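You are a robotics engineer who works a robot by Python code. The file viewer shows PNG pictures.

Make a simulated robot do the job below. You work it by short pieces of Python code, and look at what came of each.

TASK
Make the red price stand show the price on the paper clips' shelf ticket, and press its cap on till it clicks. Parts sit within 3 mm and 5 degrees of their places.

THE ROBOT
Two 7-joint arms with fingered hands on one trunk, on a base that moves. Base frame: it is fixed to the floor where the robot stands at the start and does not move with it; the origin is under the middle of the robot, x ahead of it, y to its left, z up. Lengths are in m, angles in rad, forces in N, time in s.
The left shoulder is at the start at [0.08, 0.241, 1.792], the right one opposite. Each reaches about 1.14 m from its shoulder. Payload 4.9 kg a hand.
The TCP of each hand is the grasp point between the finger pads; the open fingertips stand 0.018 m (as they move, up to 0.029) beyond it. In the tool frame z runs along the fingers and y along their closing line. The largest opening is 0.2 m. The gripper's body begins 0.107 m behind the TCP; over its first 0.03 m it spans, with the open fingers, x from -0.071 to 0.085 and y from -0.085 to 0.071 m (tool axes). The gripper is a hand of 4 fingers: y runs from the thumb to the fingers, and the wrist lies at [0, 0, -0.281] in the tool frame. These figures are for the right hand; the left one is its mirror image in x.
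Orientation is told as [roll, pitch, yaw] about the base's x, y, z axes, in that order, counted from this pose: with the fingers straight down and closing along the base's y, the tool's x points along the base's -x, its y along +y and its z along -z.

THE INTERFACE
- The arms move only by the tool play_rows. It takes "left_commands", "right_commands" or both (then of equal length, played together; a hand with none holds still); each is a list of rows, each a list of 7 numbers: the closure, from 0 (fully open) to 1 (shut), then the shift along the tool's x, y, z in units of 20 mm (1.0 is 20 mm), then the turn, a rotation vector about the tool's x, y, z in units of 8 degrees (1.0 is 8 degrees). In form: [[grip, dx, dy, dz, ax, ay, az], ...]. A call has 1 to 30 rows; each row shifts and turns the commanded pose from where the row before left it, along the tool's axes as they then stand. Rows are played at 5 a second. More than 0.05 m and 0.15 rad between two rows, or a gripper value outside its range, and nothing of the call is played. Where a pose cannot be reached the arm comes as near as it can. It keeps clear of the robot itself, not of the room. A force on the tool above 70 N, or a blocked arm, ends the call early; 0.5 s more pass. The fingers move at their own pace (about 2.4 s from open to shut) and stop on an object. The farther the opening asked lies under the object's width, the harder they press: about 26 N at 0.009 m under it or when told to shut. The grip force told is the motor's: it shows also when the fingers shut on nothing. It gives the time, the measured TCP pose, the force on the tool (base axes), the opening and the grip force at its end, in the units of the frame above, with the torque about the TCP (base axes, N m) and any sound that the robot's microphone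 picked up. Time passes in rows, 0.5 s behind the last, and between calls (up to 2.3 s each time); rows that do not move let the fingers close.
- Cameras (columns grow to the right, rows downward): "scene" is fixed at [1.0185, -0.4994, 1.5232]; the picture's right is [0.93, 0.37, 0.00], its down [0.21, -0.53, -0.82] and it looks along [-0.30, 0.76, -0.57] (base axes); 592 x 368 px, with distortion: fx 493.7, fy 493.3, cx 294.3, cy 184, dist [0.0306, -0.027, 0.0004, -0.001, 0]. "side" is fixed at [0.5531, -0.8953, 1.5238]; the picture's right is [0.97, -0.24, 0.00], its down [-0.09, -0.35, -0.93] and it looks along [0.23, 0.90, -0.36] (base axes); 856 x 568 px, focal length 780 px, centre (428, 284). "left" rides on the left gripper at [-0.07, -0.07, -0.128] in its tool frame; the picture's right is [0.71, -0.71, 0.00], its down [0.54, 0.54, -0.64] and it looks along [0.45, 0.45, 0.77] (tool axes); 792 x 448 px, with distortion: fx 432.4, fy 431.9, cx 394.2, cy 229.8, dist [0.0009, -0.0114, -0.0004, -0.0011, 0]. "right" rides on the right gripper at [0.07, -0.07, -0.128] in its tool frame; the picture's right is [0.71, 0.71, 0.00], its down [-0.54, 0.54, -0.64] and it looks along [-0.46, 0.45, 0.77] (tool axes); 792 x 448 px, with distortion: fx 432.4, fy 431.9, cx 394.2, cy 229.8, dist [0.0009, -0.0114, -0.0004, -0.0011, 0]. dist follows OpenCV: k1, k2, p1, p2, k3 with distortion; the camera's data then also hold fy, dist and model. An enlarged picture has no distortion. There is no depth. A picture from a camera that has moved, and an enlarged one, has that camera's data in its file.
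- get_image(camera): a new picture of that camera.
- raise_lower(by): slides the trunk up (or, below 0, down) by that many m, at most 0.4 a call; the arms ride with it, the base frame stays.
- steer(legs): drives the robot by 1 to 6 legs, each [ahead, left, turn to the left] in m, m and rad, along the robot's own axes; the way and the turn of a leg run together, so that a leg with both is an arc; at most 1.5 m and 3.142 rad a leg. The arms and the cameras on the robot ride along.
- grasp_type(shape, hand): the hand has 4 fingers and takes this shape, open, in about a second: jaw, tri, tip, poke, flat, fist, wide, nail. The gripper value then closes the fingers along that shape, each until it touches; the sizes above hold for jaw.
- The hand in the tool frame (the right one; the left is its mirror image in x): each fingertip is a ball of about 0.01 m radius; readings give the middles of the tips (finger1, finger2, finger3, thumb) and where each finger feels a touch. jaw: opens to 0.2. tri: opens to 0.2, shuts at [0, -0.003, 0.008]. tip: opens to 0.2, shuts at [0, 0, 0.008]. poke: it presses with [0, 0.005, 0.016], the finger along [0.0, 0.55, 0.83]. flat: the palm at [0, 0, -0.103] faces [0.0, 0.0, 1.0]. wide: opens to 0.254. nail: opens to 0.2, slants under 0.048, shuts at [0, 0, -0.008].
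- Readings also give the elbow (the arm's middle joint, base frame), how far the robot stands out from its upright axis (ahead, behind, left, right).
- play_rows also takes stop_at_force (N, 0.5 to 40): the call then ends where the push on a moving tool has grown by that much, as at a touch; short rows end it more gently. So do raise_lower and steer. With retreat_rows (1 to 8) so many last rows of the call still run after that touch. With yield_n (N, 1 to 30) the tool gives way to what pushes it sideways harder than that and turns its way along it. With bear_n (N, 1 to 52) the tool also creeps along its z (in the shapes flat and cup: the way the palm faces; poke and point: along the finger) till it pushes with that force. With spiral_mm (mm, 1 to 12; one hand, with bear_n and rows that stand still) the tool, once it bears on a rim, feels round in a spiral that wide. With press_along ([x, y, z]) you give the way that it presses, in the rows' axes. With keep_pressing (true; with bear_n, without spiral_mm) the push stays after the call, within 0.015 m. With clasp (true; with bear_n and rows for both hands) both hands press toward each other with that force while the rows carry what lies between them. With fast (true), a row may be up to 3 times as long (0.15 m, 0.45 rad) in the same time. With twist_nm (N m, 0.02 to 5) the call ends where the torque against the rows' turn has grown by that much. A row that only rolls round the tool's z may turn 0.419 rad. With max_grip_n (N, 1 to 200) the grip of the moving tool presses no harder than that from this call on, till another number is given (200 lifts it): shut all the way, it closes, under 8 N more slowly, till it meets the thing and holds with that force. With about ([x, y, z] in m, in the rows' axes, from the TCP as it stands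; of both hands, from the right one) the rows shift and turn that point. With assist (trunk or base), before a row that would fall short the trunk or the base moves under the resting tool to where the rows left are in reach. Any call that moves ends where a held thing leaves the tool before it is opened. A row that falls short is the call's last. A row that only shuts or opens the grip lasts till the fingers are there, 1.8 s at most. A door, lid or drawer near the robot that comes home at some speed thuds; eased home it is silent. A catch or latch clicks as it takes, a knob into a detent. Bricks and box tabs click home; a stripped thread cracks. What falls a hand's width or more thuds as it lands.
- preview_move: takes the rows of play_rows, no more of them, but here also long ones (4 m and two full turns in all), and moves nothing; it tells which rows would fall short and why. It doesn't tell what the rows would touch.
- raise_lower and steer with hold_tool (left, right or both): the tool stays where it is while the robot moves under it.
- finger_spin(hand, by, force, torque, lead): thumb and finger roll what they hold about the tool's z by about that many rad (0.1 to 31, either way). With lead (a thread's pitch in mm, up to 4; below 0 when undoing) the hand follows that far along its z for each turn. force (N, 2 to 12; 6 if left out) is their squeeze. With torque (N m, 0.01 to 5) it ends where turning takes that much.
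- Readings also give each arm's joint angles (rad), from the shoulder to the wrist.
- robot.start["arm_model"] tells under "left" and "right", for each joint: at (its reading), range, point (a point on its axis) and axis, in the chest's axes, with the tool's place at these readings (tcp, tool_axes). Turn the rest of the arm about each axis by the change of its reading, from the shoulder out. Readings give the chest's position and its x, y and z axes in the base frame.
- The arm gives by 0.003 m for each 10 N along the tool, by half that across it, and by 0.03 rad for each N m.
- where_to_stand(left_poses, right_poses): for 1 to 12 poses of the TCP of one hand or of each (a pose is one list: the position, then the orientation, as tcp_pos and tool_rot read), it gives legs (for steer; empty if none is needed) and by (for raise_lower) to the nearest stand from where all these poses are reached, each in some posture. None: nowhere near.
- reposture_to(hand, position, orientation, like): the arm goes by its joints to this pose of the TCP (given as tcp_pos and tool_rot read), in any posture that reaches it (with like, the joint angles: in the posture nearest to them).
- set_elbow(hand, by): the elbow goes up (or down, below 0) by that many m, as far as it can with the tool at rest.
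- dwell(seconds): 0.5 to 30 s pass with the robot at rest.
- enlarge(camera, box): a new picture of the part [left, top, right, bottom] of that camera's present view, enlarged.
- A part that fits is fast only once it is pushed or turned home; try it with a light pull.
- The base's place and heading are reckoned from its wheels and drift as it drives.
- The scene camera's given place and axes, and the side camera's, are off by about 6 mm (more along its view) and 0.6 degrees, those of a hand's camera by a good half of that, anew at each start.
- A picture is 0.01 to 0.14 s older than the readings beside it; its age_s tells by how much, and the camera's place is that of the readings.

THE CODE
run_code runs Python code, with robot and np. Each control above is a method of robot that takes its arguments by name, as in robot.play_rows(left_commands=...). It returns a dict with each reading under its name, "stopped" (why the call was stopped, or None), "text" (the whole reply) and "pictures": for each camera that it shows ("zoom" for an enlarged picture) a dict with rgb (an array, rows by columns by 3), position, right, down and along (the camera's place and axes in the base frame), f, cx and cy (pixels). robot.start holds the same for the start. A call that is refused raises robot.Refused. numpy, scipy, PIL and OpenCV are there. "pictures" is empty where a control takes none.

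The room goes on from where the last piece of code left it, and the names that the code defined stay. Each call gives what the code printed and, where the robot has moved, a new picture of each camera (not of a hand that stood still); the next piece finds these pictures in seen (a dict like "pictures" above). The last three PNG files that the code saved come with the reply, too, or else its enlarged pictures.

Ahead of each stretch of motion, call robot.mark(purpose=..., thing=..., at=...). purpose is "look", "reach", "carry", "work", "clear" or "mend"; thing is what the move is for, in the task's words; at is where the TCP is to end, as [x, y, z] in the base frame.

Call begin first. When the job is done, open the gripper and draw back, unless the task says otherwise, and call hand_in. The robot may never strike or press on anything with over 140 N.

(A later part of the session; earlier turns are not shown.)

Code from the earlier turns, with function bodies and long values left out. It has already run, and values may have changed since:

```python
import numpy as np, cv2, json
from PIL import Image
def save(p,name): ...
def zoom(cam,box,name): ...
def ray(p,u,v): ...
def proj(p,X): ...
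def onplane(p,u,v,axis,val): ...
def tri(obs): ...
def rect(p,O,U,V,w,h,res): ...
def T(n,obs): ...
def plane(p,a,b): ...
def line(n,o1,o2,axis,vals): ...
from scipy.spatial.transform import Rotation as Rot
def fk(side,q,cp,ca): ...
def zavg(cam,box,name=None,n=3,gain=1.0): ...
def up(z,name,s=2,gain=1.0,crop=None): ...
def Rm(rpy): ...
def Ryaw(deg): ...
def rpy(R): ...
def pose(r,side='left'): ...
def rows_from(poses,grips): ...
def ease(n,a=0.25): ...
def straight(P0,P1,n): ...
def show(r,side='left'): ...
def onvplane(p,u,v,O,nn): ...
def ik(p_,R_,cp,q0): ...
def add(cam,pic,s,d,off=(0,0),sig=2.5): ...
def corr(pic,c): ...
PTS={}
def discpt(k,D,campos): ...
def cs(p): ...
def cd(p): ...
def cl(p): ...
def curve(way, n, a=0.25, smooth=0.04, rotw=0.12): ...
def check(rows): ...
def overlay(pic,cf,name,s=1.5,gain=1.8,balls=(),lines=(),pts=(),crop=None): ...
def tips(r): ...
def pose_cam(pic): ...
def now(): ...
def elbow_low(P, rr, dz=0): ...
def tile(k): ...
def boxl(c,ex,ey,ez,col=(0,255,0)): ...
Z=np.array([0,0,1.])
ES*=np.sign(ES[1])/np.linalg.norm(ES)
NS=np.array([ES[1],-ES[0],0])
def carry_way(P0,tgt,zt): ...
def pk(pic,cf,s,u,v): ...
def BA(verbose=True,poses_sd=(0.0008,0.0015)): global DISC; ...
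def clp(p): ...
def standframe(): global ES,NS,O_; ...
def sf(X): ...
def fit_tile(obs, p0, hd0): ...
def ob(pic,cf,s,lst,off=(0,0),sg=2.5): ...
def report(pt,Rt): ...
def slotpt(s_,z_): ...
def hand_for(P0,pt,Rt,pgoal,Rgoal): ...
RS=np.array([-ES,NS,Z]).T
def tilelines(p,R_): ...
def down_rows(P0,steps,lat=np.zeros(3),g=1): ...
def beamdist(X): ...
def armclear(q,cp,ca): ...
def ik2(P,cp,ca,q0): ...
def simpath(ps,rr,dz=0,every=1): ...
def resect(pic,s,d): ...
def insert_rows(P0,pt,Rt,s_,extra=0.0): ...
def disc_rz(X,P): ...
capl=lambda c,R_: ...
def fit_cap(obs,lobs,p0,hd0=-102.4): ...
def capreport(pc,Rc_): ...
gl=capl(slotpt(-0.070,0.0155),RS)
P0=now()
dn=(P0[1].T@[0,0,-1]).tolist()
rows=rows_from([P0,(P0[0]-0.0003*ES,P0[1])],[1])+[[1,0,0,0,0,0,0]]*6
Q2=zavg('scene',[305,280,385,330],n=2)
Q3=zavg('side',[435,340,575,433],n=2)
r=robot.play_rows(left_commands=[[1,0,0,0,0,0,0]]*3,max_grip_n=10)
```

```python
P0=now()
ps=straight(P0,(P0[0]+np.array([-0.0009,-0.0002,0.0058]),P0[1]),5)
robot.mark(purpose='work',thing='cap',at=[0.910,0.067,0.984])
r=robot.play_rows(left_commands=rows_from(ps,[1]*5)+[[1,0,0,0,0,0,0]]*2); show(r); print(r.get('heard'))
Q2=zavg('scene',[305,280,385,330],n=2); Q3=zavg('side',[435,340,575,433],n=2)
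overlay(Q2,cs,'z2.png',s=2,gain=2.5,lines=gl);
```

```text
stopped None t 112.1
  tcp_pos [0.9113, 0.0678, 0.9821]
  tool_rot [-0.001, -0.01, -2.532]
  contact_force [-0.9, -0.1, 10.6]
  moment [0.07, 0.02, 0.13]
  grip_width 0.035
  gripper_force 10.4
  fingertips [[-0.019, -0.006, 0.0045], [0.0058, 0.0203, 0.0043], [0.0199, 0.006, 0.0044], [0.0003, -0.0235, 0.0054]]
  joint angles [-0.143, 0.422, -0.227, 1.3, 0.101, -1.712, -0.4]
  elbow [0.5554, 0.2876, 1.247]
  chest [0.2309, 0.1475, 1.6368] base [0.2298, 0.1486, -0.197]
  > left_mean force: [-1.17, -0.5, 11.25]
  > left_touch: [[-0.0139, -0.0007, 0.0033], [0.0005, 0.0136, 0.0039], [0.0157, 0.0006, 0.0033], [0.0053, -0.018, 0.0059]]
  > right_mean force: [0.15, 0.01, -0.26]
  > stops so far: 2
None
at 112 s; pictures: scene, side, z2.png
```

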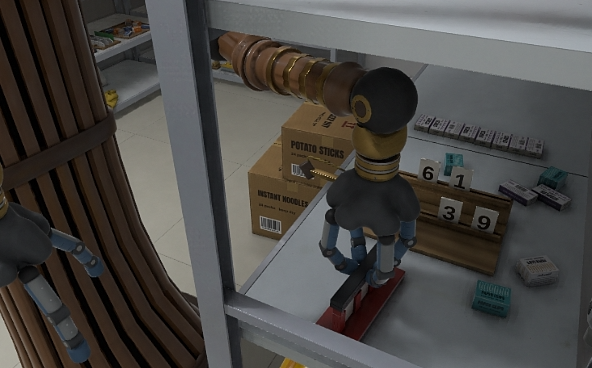

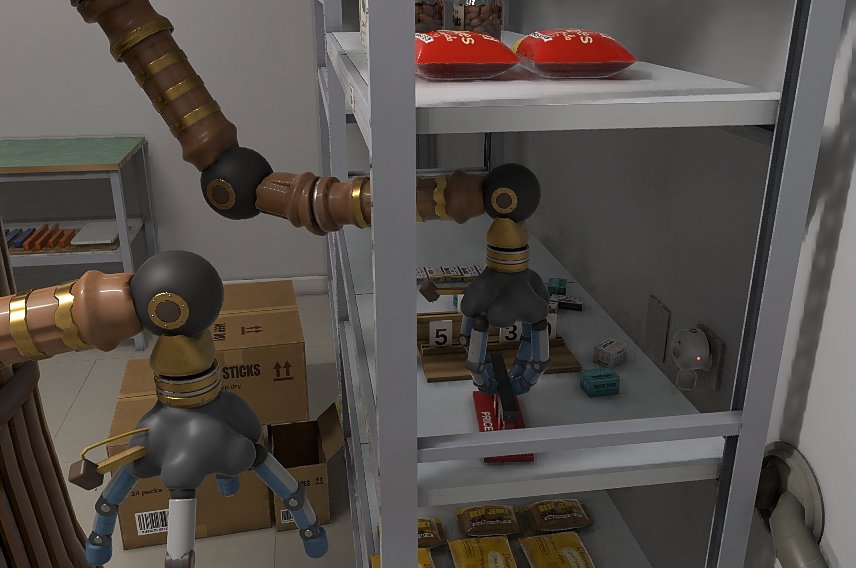

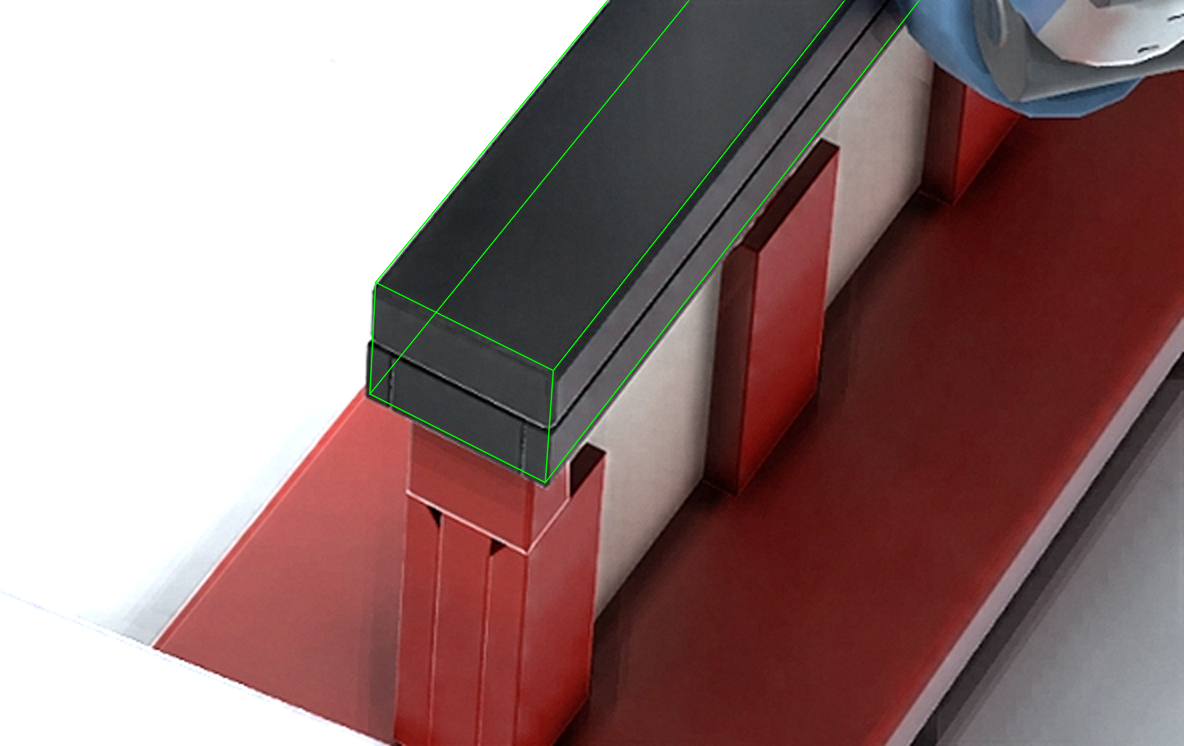

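```python
P0=now()
ps=straight(P0,(P0[0]+np.array([0,0,0.0064]),P0[1]),5)
robot.mark(purpose='work',thing='cap',at=[0.911,0.068,0.984])
r=robot.play_rows(left_commands=rows_from(ps,[1]*5)+[[1,0,0,0,0,0,0]]*2); show(r); print(r.get('heard'))
Q2=zavg('scene',[305,280,385,330],n=2); Q3=zavg('side',[435,340,575,433],n=2)
overlay(Q2,cs,'z2.png',s=2,gain=2.5,lines=gl);overlay(Q3,cd,'z3.png',s=2,gain=2.5,lines=gl,crop=[400,0,1300,1136]);
```

```text
stopped None t 113.6
  tcp_pos [0.9111, 0.0681, 0.9823]
  tool_rot [-0.001, -0.011, -2.534]
  contact_force [2.0, -2.9, -2.9]
  moment [-0.01, 0.0, 0.09]
  grip_width 0.0342
  gripper_force 9.9
  fingertips [[-0.0196, -0.0047, 0.0048], [0.0053, 0.0199, 0.0052], [0.0204, 0.0075, 0.0051], [0.0003, -0.0235, 0.0054]]
  joint angles [-0.141, 0.417, -0.227, 1.312, 0.101, -1.721, -0.403]
  elbow [0.5578, 0.2875, 1.2473]
  chest [0.2338, 0.1463, 1.6384] base [0.2298, 0.1485, -0.197]
  > left_mean force: [1.93, -2.91, -2.34]
  > left_touch: [[-0.0136, -0.0007, 0.0046], [0.0012, 0.0147, 0.0053], [0.0146, 0.0011, 0.0042], [0.0054, -0.0167, 0.0056]]
  > right_mean force: [-0.19, -0.12, -0.17]
  > stops so far: 2
None
at 114 s; pictures: scene, side, z2.png, z3.png
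```

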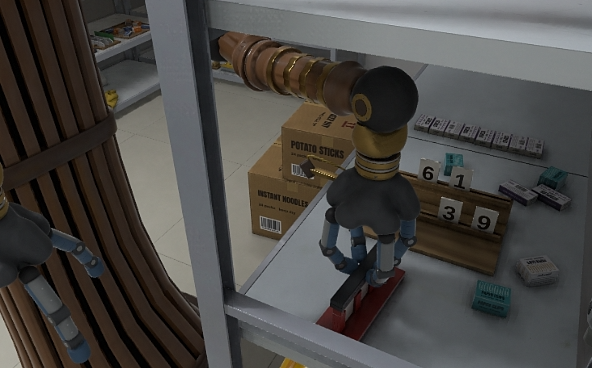

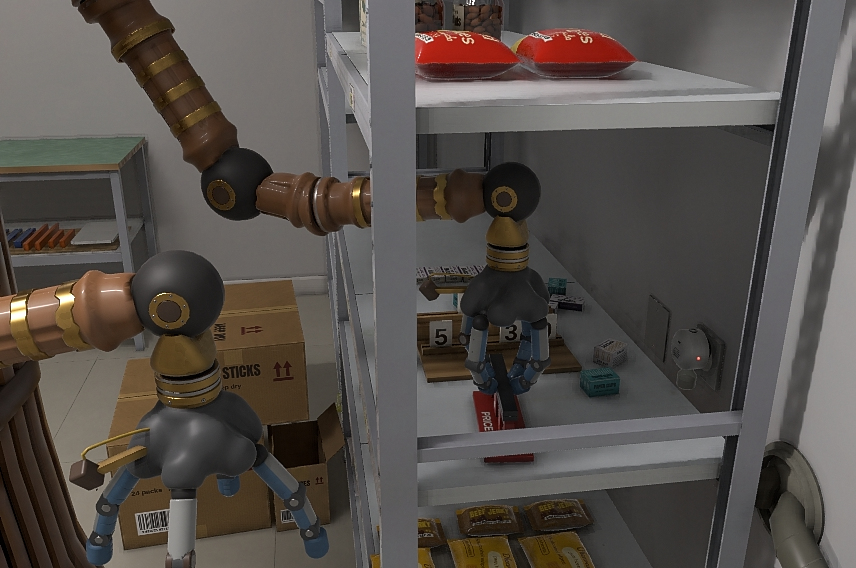

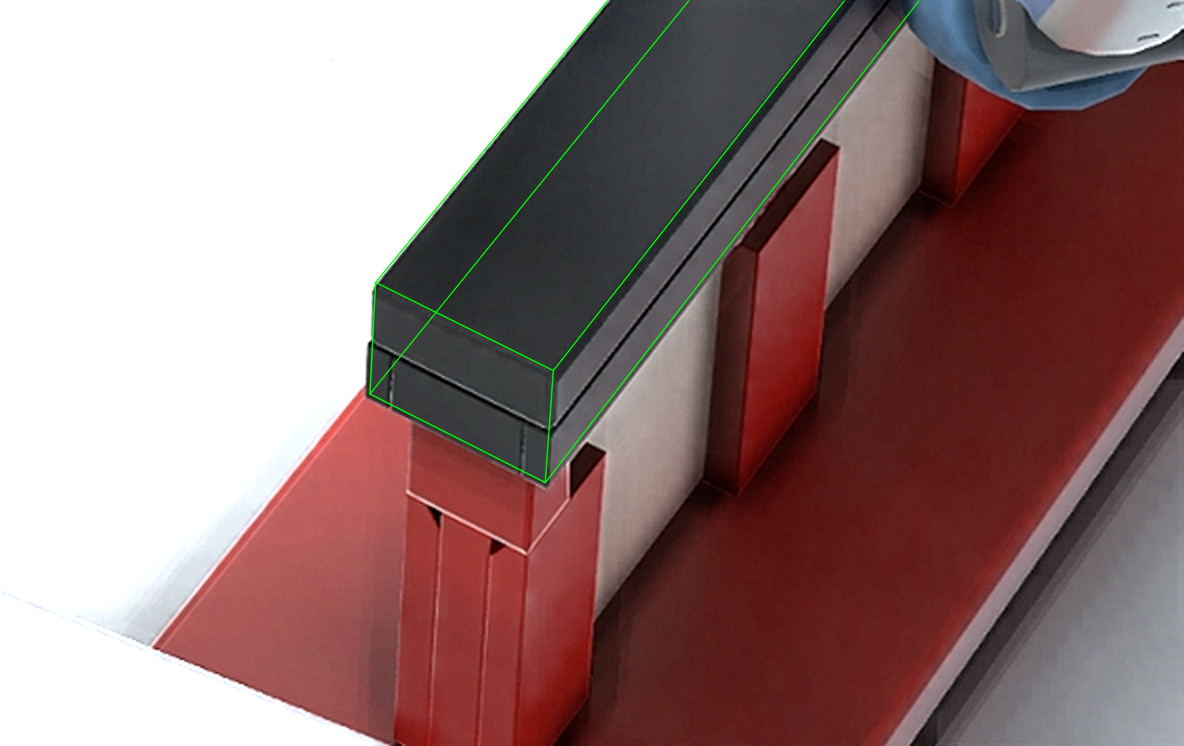

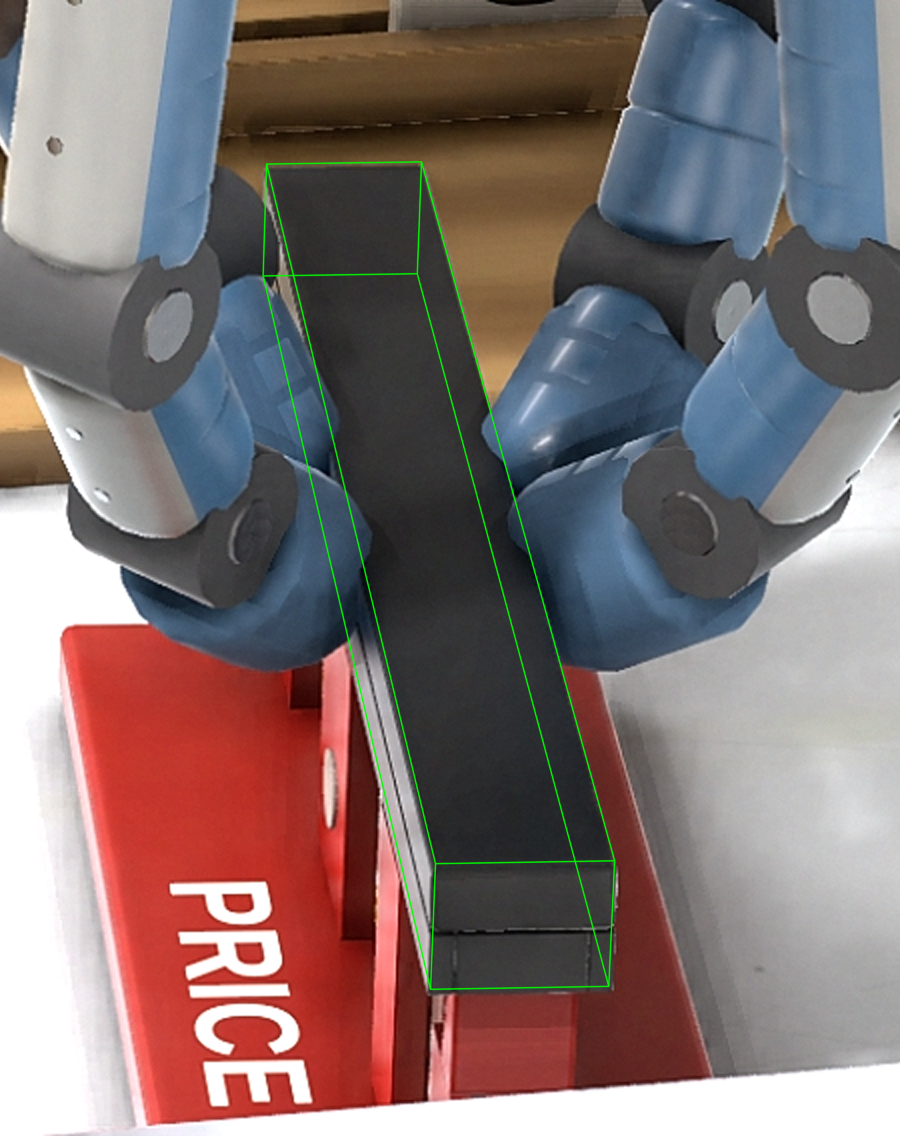

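```python
END=np.array([0.70,0.18,0.995])
robot.mark(purpose='clear',thing='cap',at=END.tolist())
r=robot.play_rows(left_commands=[[0.72,0,0,0,0,0,0]],max_grip_n=200); show(r)
P0=now()
Rend=Rot.from_rotvec(-np.radians(12)*np.array([0.2,0.98,0])).as_matrix()@Ryaw(-152)
Rmid=Rot.from_rotvec(-np.radians(5)*np.array([0.2,0.98,0])).as_matrix()@Ryaw(-148)
way=[P0,(P0[0]+[0,0,0.018],P0[1]),(P0[0]+[-0.02,0.008,0.034],P0[1]),(np.array([0.83,0.11,1.008]),Rmid),(END,Rend)]
n=20; ps=curve(way,n,a=0.25); rows=rows_from(ps,[0.72]*6+[0.6,0.5]+[0]*(n-8)); print(check(rows)); simpath(ps,r,every=2)
pv=robot.preview_move(left_commands=rows)['text']; print(pv)
```

```text
stopped None t 115.3
  tcp_pos [0.911, 0.0682, 0.9831]
  tool_rot [0.0, -0.009, -2.54]
  contact_force [0.0, 0.3, 0.5]
  moment [0.0, -0.01, 0.02]
  grip_width 0.056
  gripper_force 0.0
  fingertips [[-0.0373, 0.0004, 0.0077], [0.0015, 0.0364, 0.0073], [0.0365, -0.0004, 0.0078], [0.0001, -0.0372, 0.0081]]
  joint angles [-0.141, 0.417, -0.227, 1.314, 0.101, -1.723, -0.405]
  elbow [0.5578, 0.2875, 1.2473]
  chest [0.2326, 0.1475, 1.6369] base [0.2297, 0.1486, -0.197]
  > left_mean force: [0.39, -0.94, -0.78]
  > right_mean force: [-0.11, -0.22, -0.04]
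  > stops so far: 2
(np.float64(0.01821548871053106), np.float64(0.03369902441936061))
[0.9121 0.0685 0.9835] q6 -1.71 q3 -0.23 q7 -0.41 forearm/elbow to beam (np.float64(0.106), np.float64(0.198))
[0.9121 0.0685 0.9915] q6 -1.73 q3 -0.22 q7 -0.41 forearm/elbow to beam (np.float64(0.102), np.float64(0.197))
[0.9073 0.0703 1.0098] q6 -1.78 q3 -0.22 q7 -0.41 forearm/elbow to beam (np.float64(0.091), np.float64(0.201))
[0.8779 0.0834 1.0165] q6 -1.83 q3 -0.23 q7 -0.41 forearm/elbow to beam (np.float64(0.084), np.float64(0.235))
[0.847  0.1005 1.0108] q6 -1.81 q3 -0.24 q7 -0.45 forearm/elbow to beam (np.float64(0.078), np.float64(0.285))
[0.8161 0.1175 1.0063] q6 -1.78 q3 -0.24 q7 -0.49 forearm/elbow to beam (np.float64(0.069), np.float64(0.331))
[0.7853 0.1341 1.0027] q6 -1.76 q3 -0.24 q7 -0.52 forearm/elbow to beam (np.float64(0.064), np.float64(0.373))
[0.7544 0.1507 0.9995] q6 -1.72 q3 -0.23 q7 -0.56 forearm/elbow to beam (np.float64(0.07), np.float64(0.415))
[0.7249 0.1666 0.9968] q6 -1.69 q3 -0.22 q7 -0.59 forearm/elbow to beam (np.float64(0.088), np.float64(0.453))
[0.7062 0.1766 0.9954] q6 -1.66 q3 -0.21 q7 -0.61 forearm/elbow to beam (np.float64(0.104), np.float64(0.476))
[0.7   0.18  0.995] q6 -1.65 q3 -0.21 q7 -0.62 forearm/elbow to beam (np.float64(0.11), np.float64(0.483))
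every row is in reach
left fingertips at the last pose, as now bent (base frame): [[0.669, 0.164, 0.981], [0.719, 0.149, 0.993], [0.733, 0.199, 0.993], [0.684, 0.214, 0.982]]
at 115 s; pictures: scene, left, side
```

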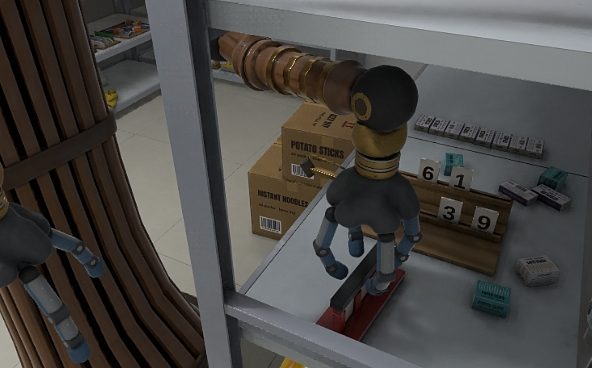

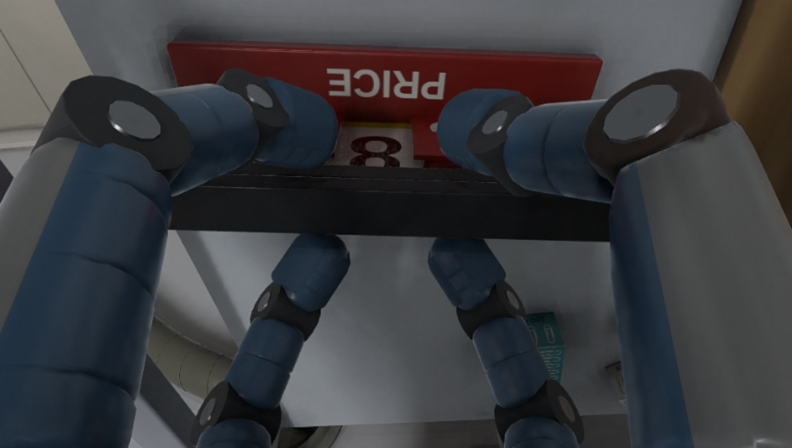

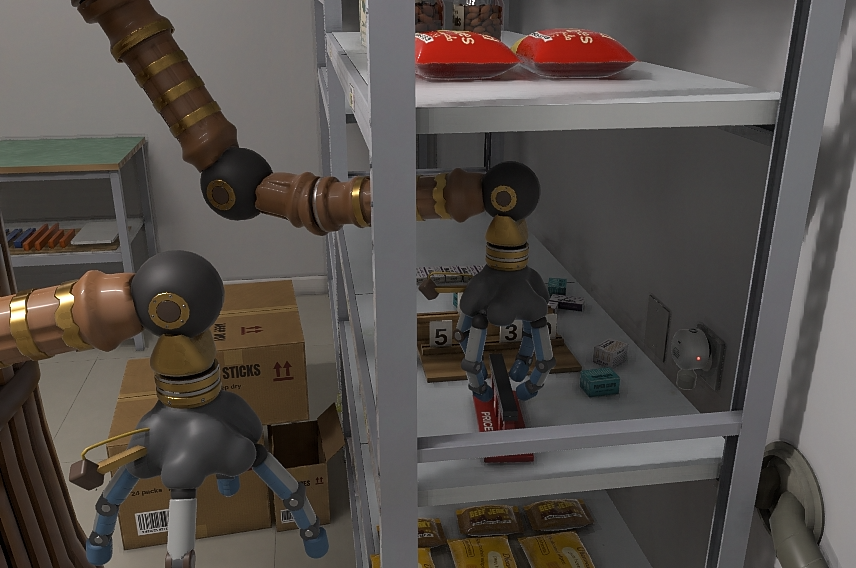

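```python
END=np.array([0.70,0.18,0.99])
way=[P0,(P0[0]+[0,0,0.018],P0[1]),(P0[0]+[-0.02,0.008,0.034],P0[1]),(np.array([0.83,0.11,1.004]),Rmid),(END,Rend)]
n=20; ps=curve(way,n,a=0.25); rows=rows_from(ps,[0.72]*7+[0.6]+[0]*(n-8))
robot.mark(purpose='clear',thing='cap',at=END.tolist())
r=robot.play_rows(left_commands=rows); show(r); print(r.get('heard'))
p=robot.get_image(camera='left')['pictures']['left']
uv=proj(cl(p),[slotpt(0.03,-0.045),slotpt(-0.17,-0.045),slotpt(0.03,0.04),slotpt(-0.17,0.04)]); print(uv)
lo=np.maximum(uv.min(0)-25,0); hi=np.minimum(uv.max(0)+25,[792,448])
V1=zavg('left',[int(lo[0]),int(lo[1]),int(hi[0]),int(hi[1])],n=2)
im=rect(cl(V1),slotpt(0.04,0.05)-0.0025*NS,-ES,[0,0,-1],0.22,0.115,0.0002); Image.fromarray(np.clip(im*1.8,0,255).astype(np.uint8)).save('z1.png')
V2=zavg('scene',[305,228,425,348],n=2); overlay(V2,cs,'z2.png',s=3,gain=2,lines=capl(slotpt(-0.07,0.015),RS),pts=[PTS[k] for k in ['p4Fo','p4BFt','p3BFt','p2BFt','sbFR']],crop=[400,0,1400,1119])
V3=zavg('side',[410,270,640,470],n=1); up(V3,'z3.png',1.5,1.6)
```

```text
stopped None t 119.6
  tcp_pos [0.7002, 0.1796, 0.9904]
  tool_rot [0.132, 0.155, -2.641]
  contact_force [0.6, 0.2, 0.0]
  moment [-0.04, -0.01, 0.01]
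  grip_width 0.2
  gripper_force 0.1
  fingertips [[-0.1084, 0.0, 0.0084], [0.0, 0.1098, 0.0096], [0.1099, 0.0004, 0.0095], [0.0002, -0.1087, 0.0088]]
  joint angles [-0.08, -0.257, -0.216, 2.093, -0.108, -1.644, -0.616]
  elbow [0.2791, 0.383, 1.1949]
  chest [0.2297, 0.1474, 1.6369] base [0.2297, 0.1486, -0.197]
  > stops so far: 2
None
[[448.5881 310.2111]
 [228.4972 321.6759]
 [459.1018 409.6598]
 [205.1346 420.0026]]
at 120 s; pictures: scene, left, side, z1.png, z2.png, z3.png
```

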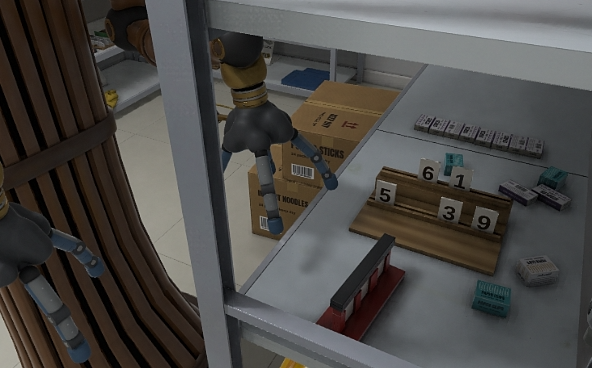

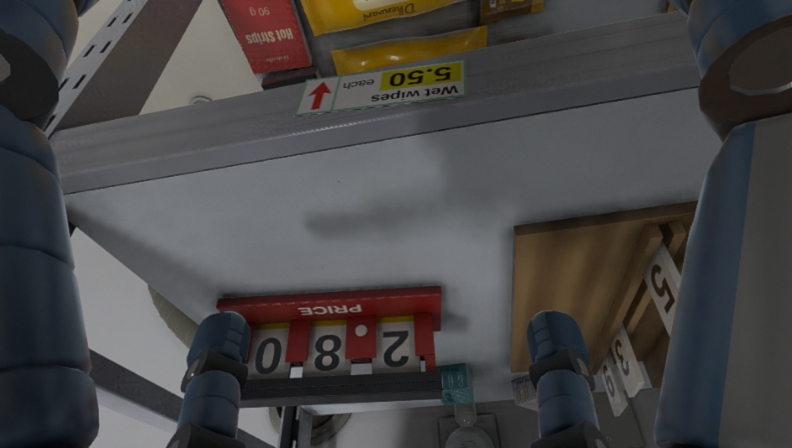

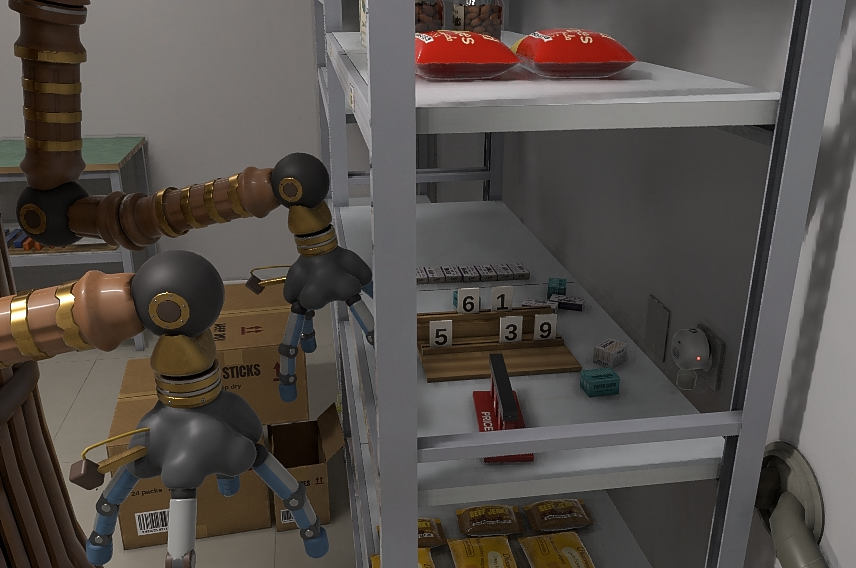

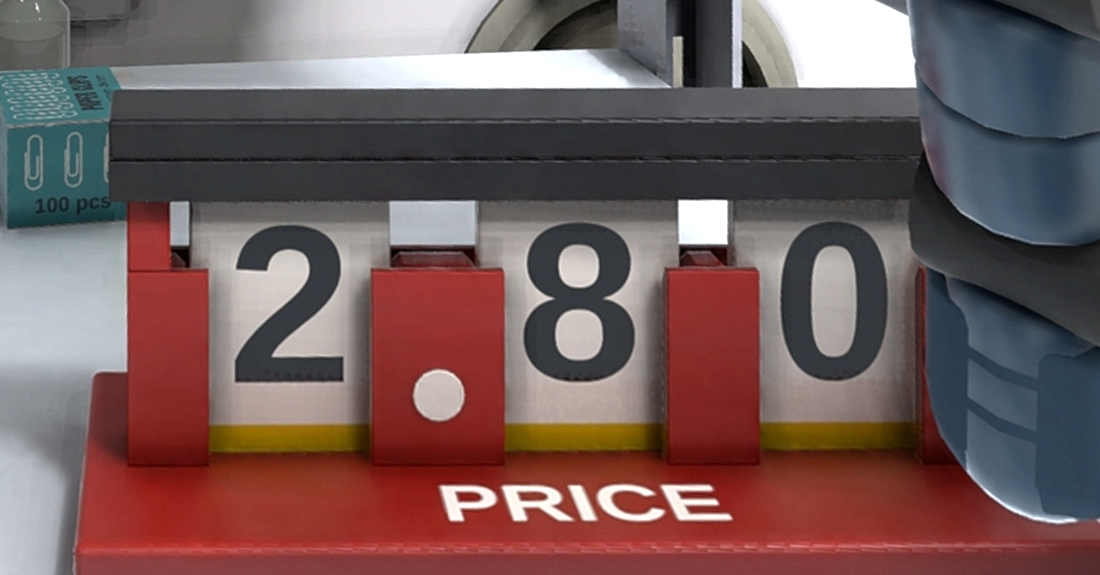

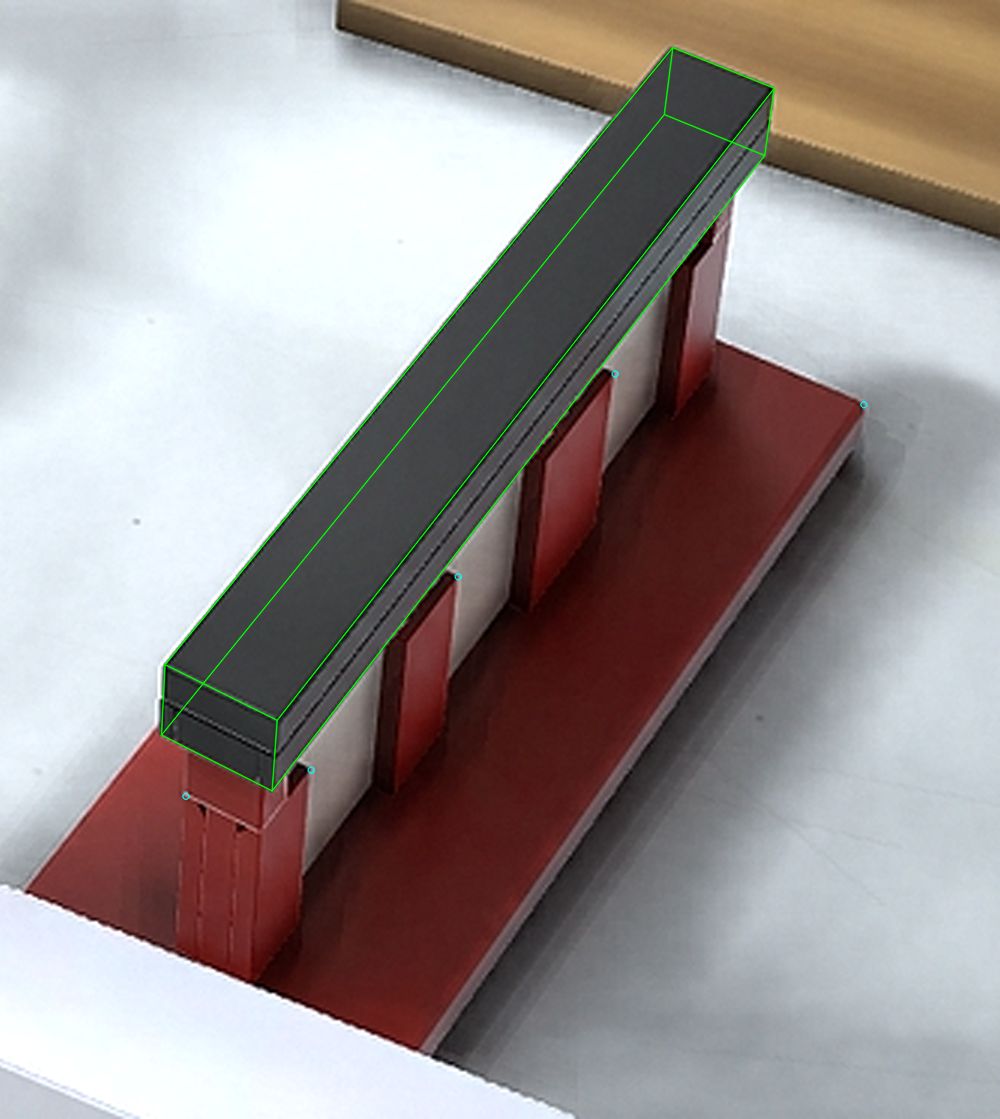

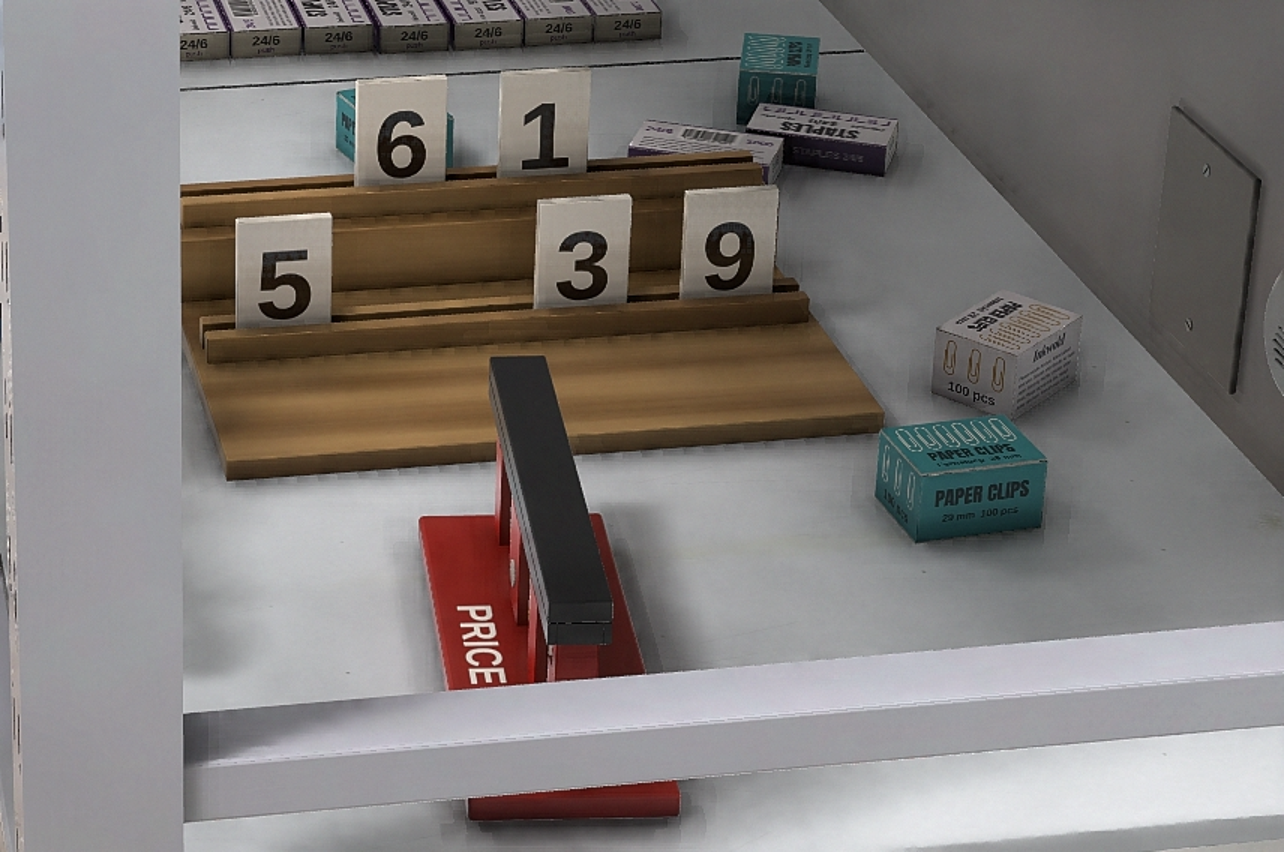

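Request:
hand_in()

```text
Handed in.
```

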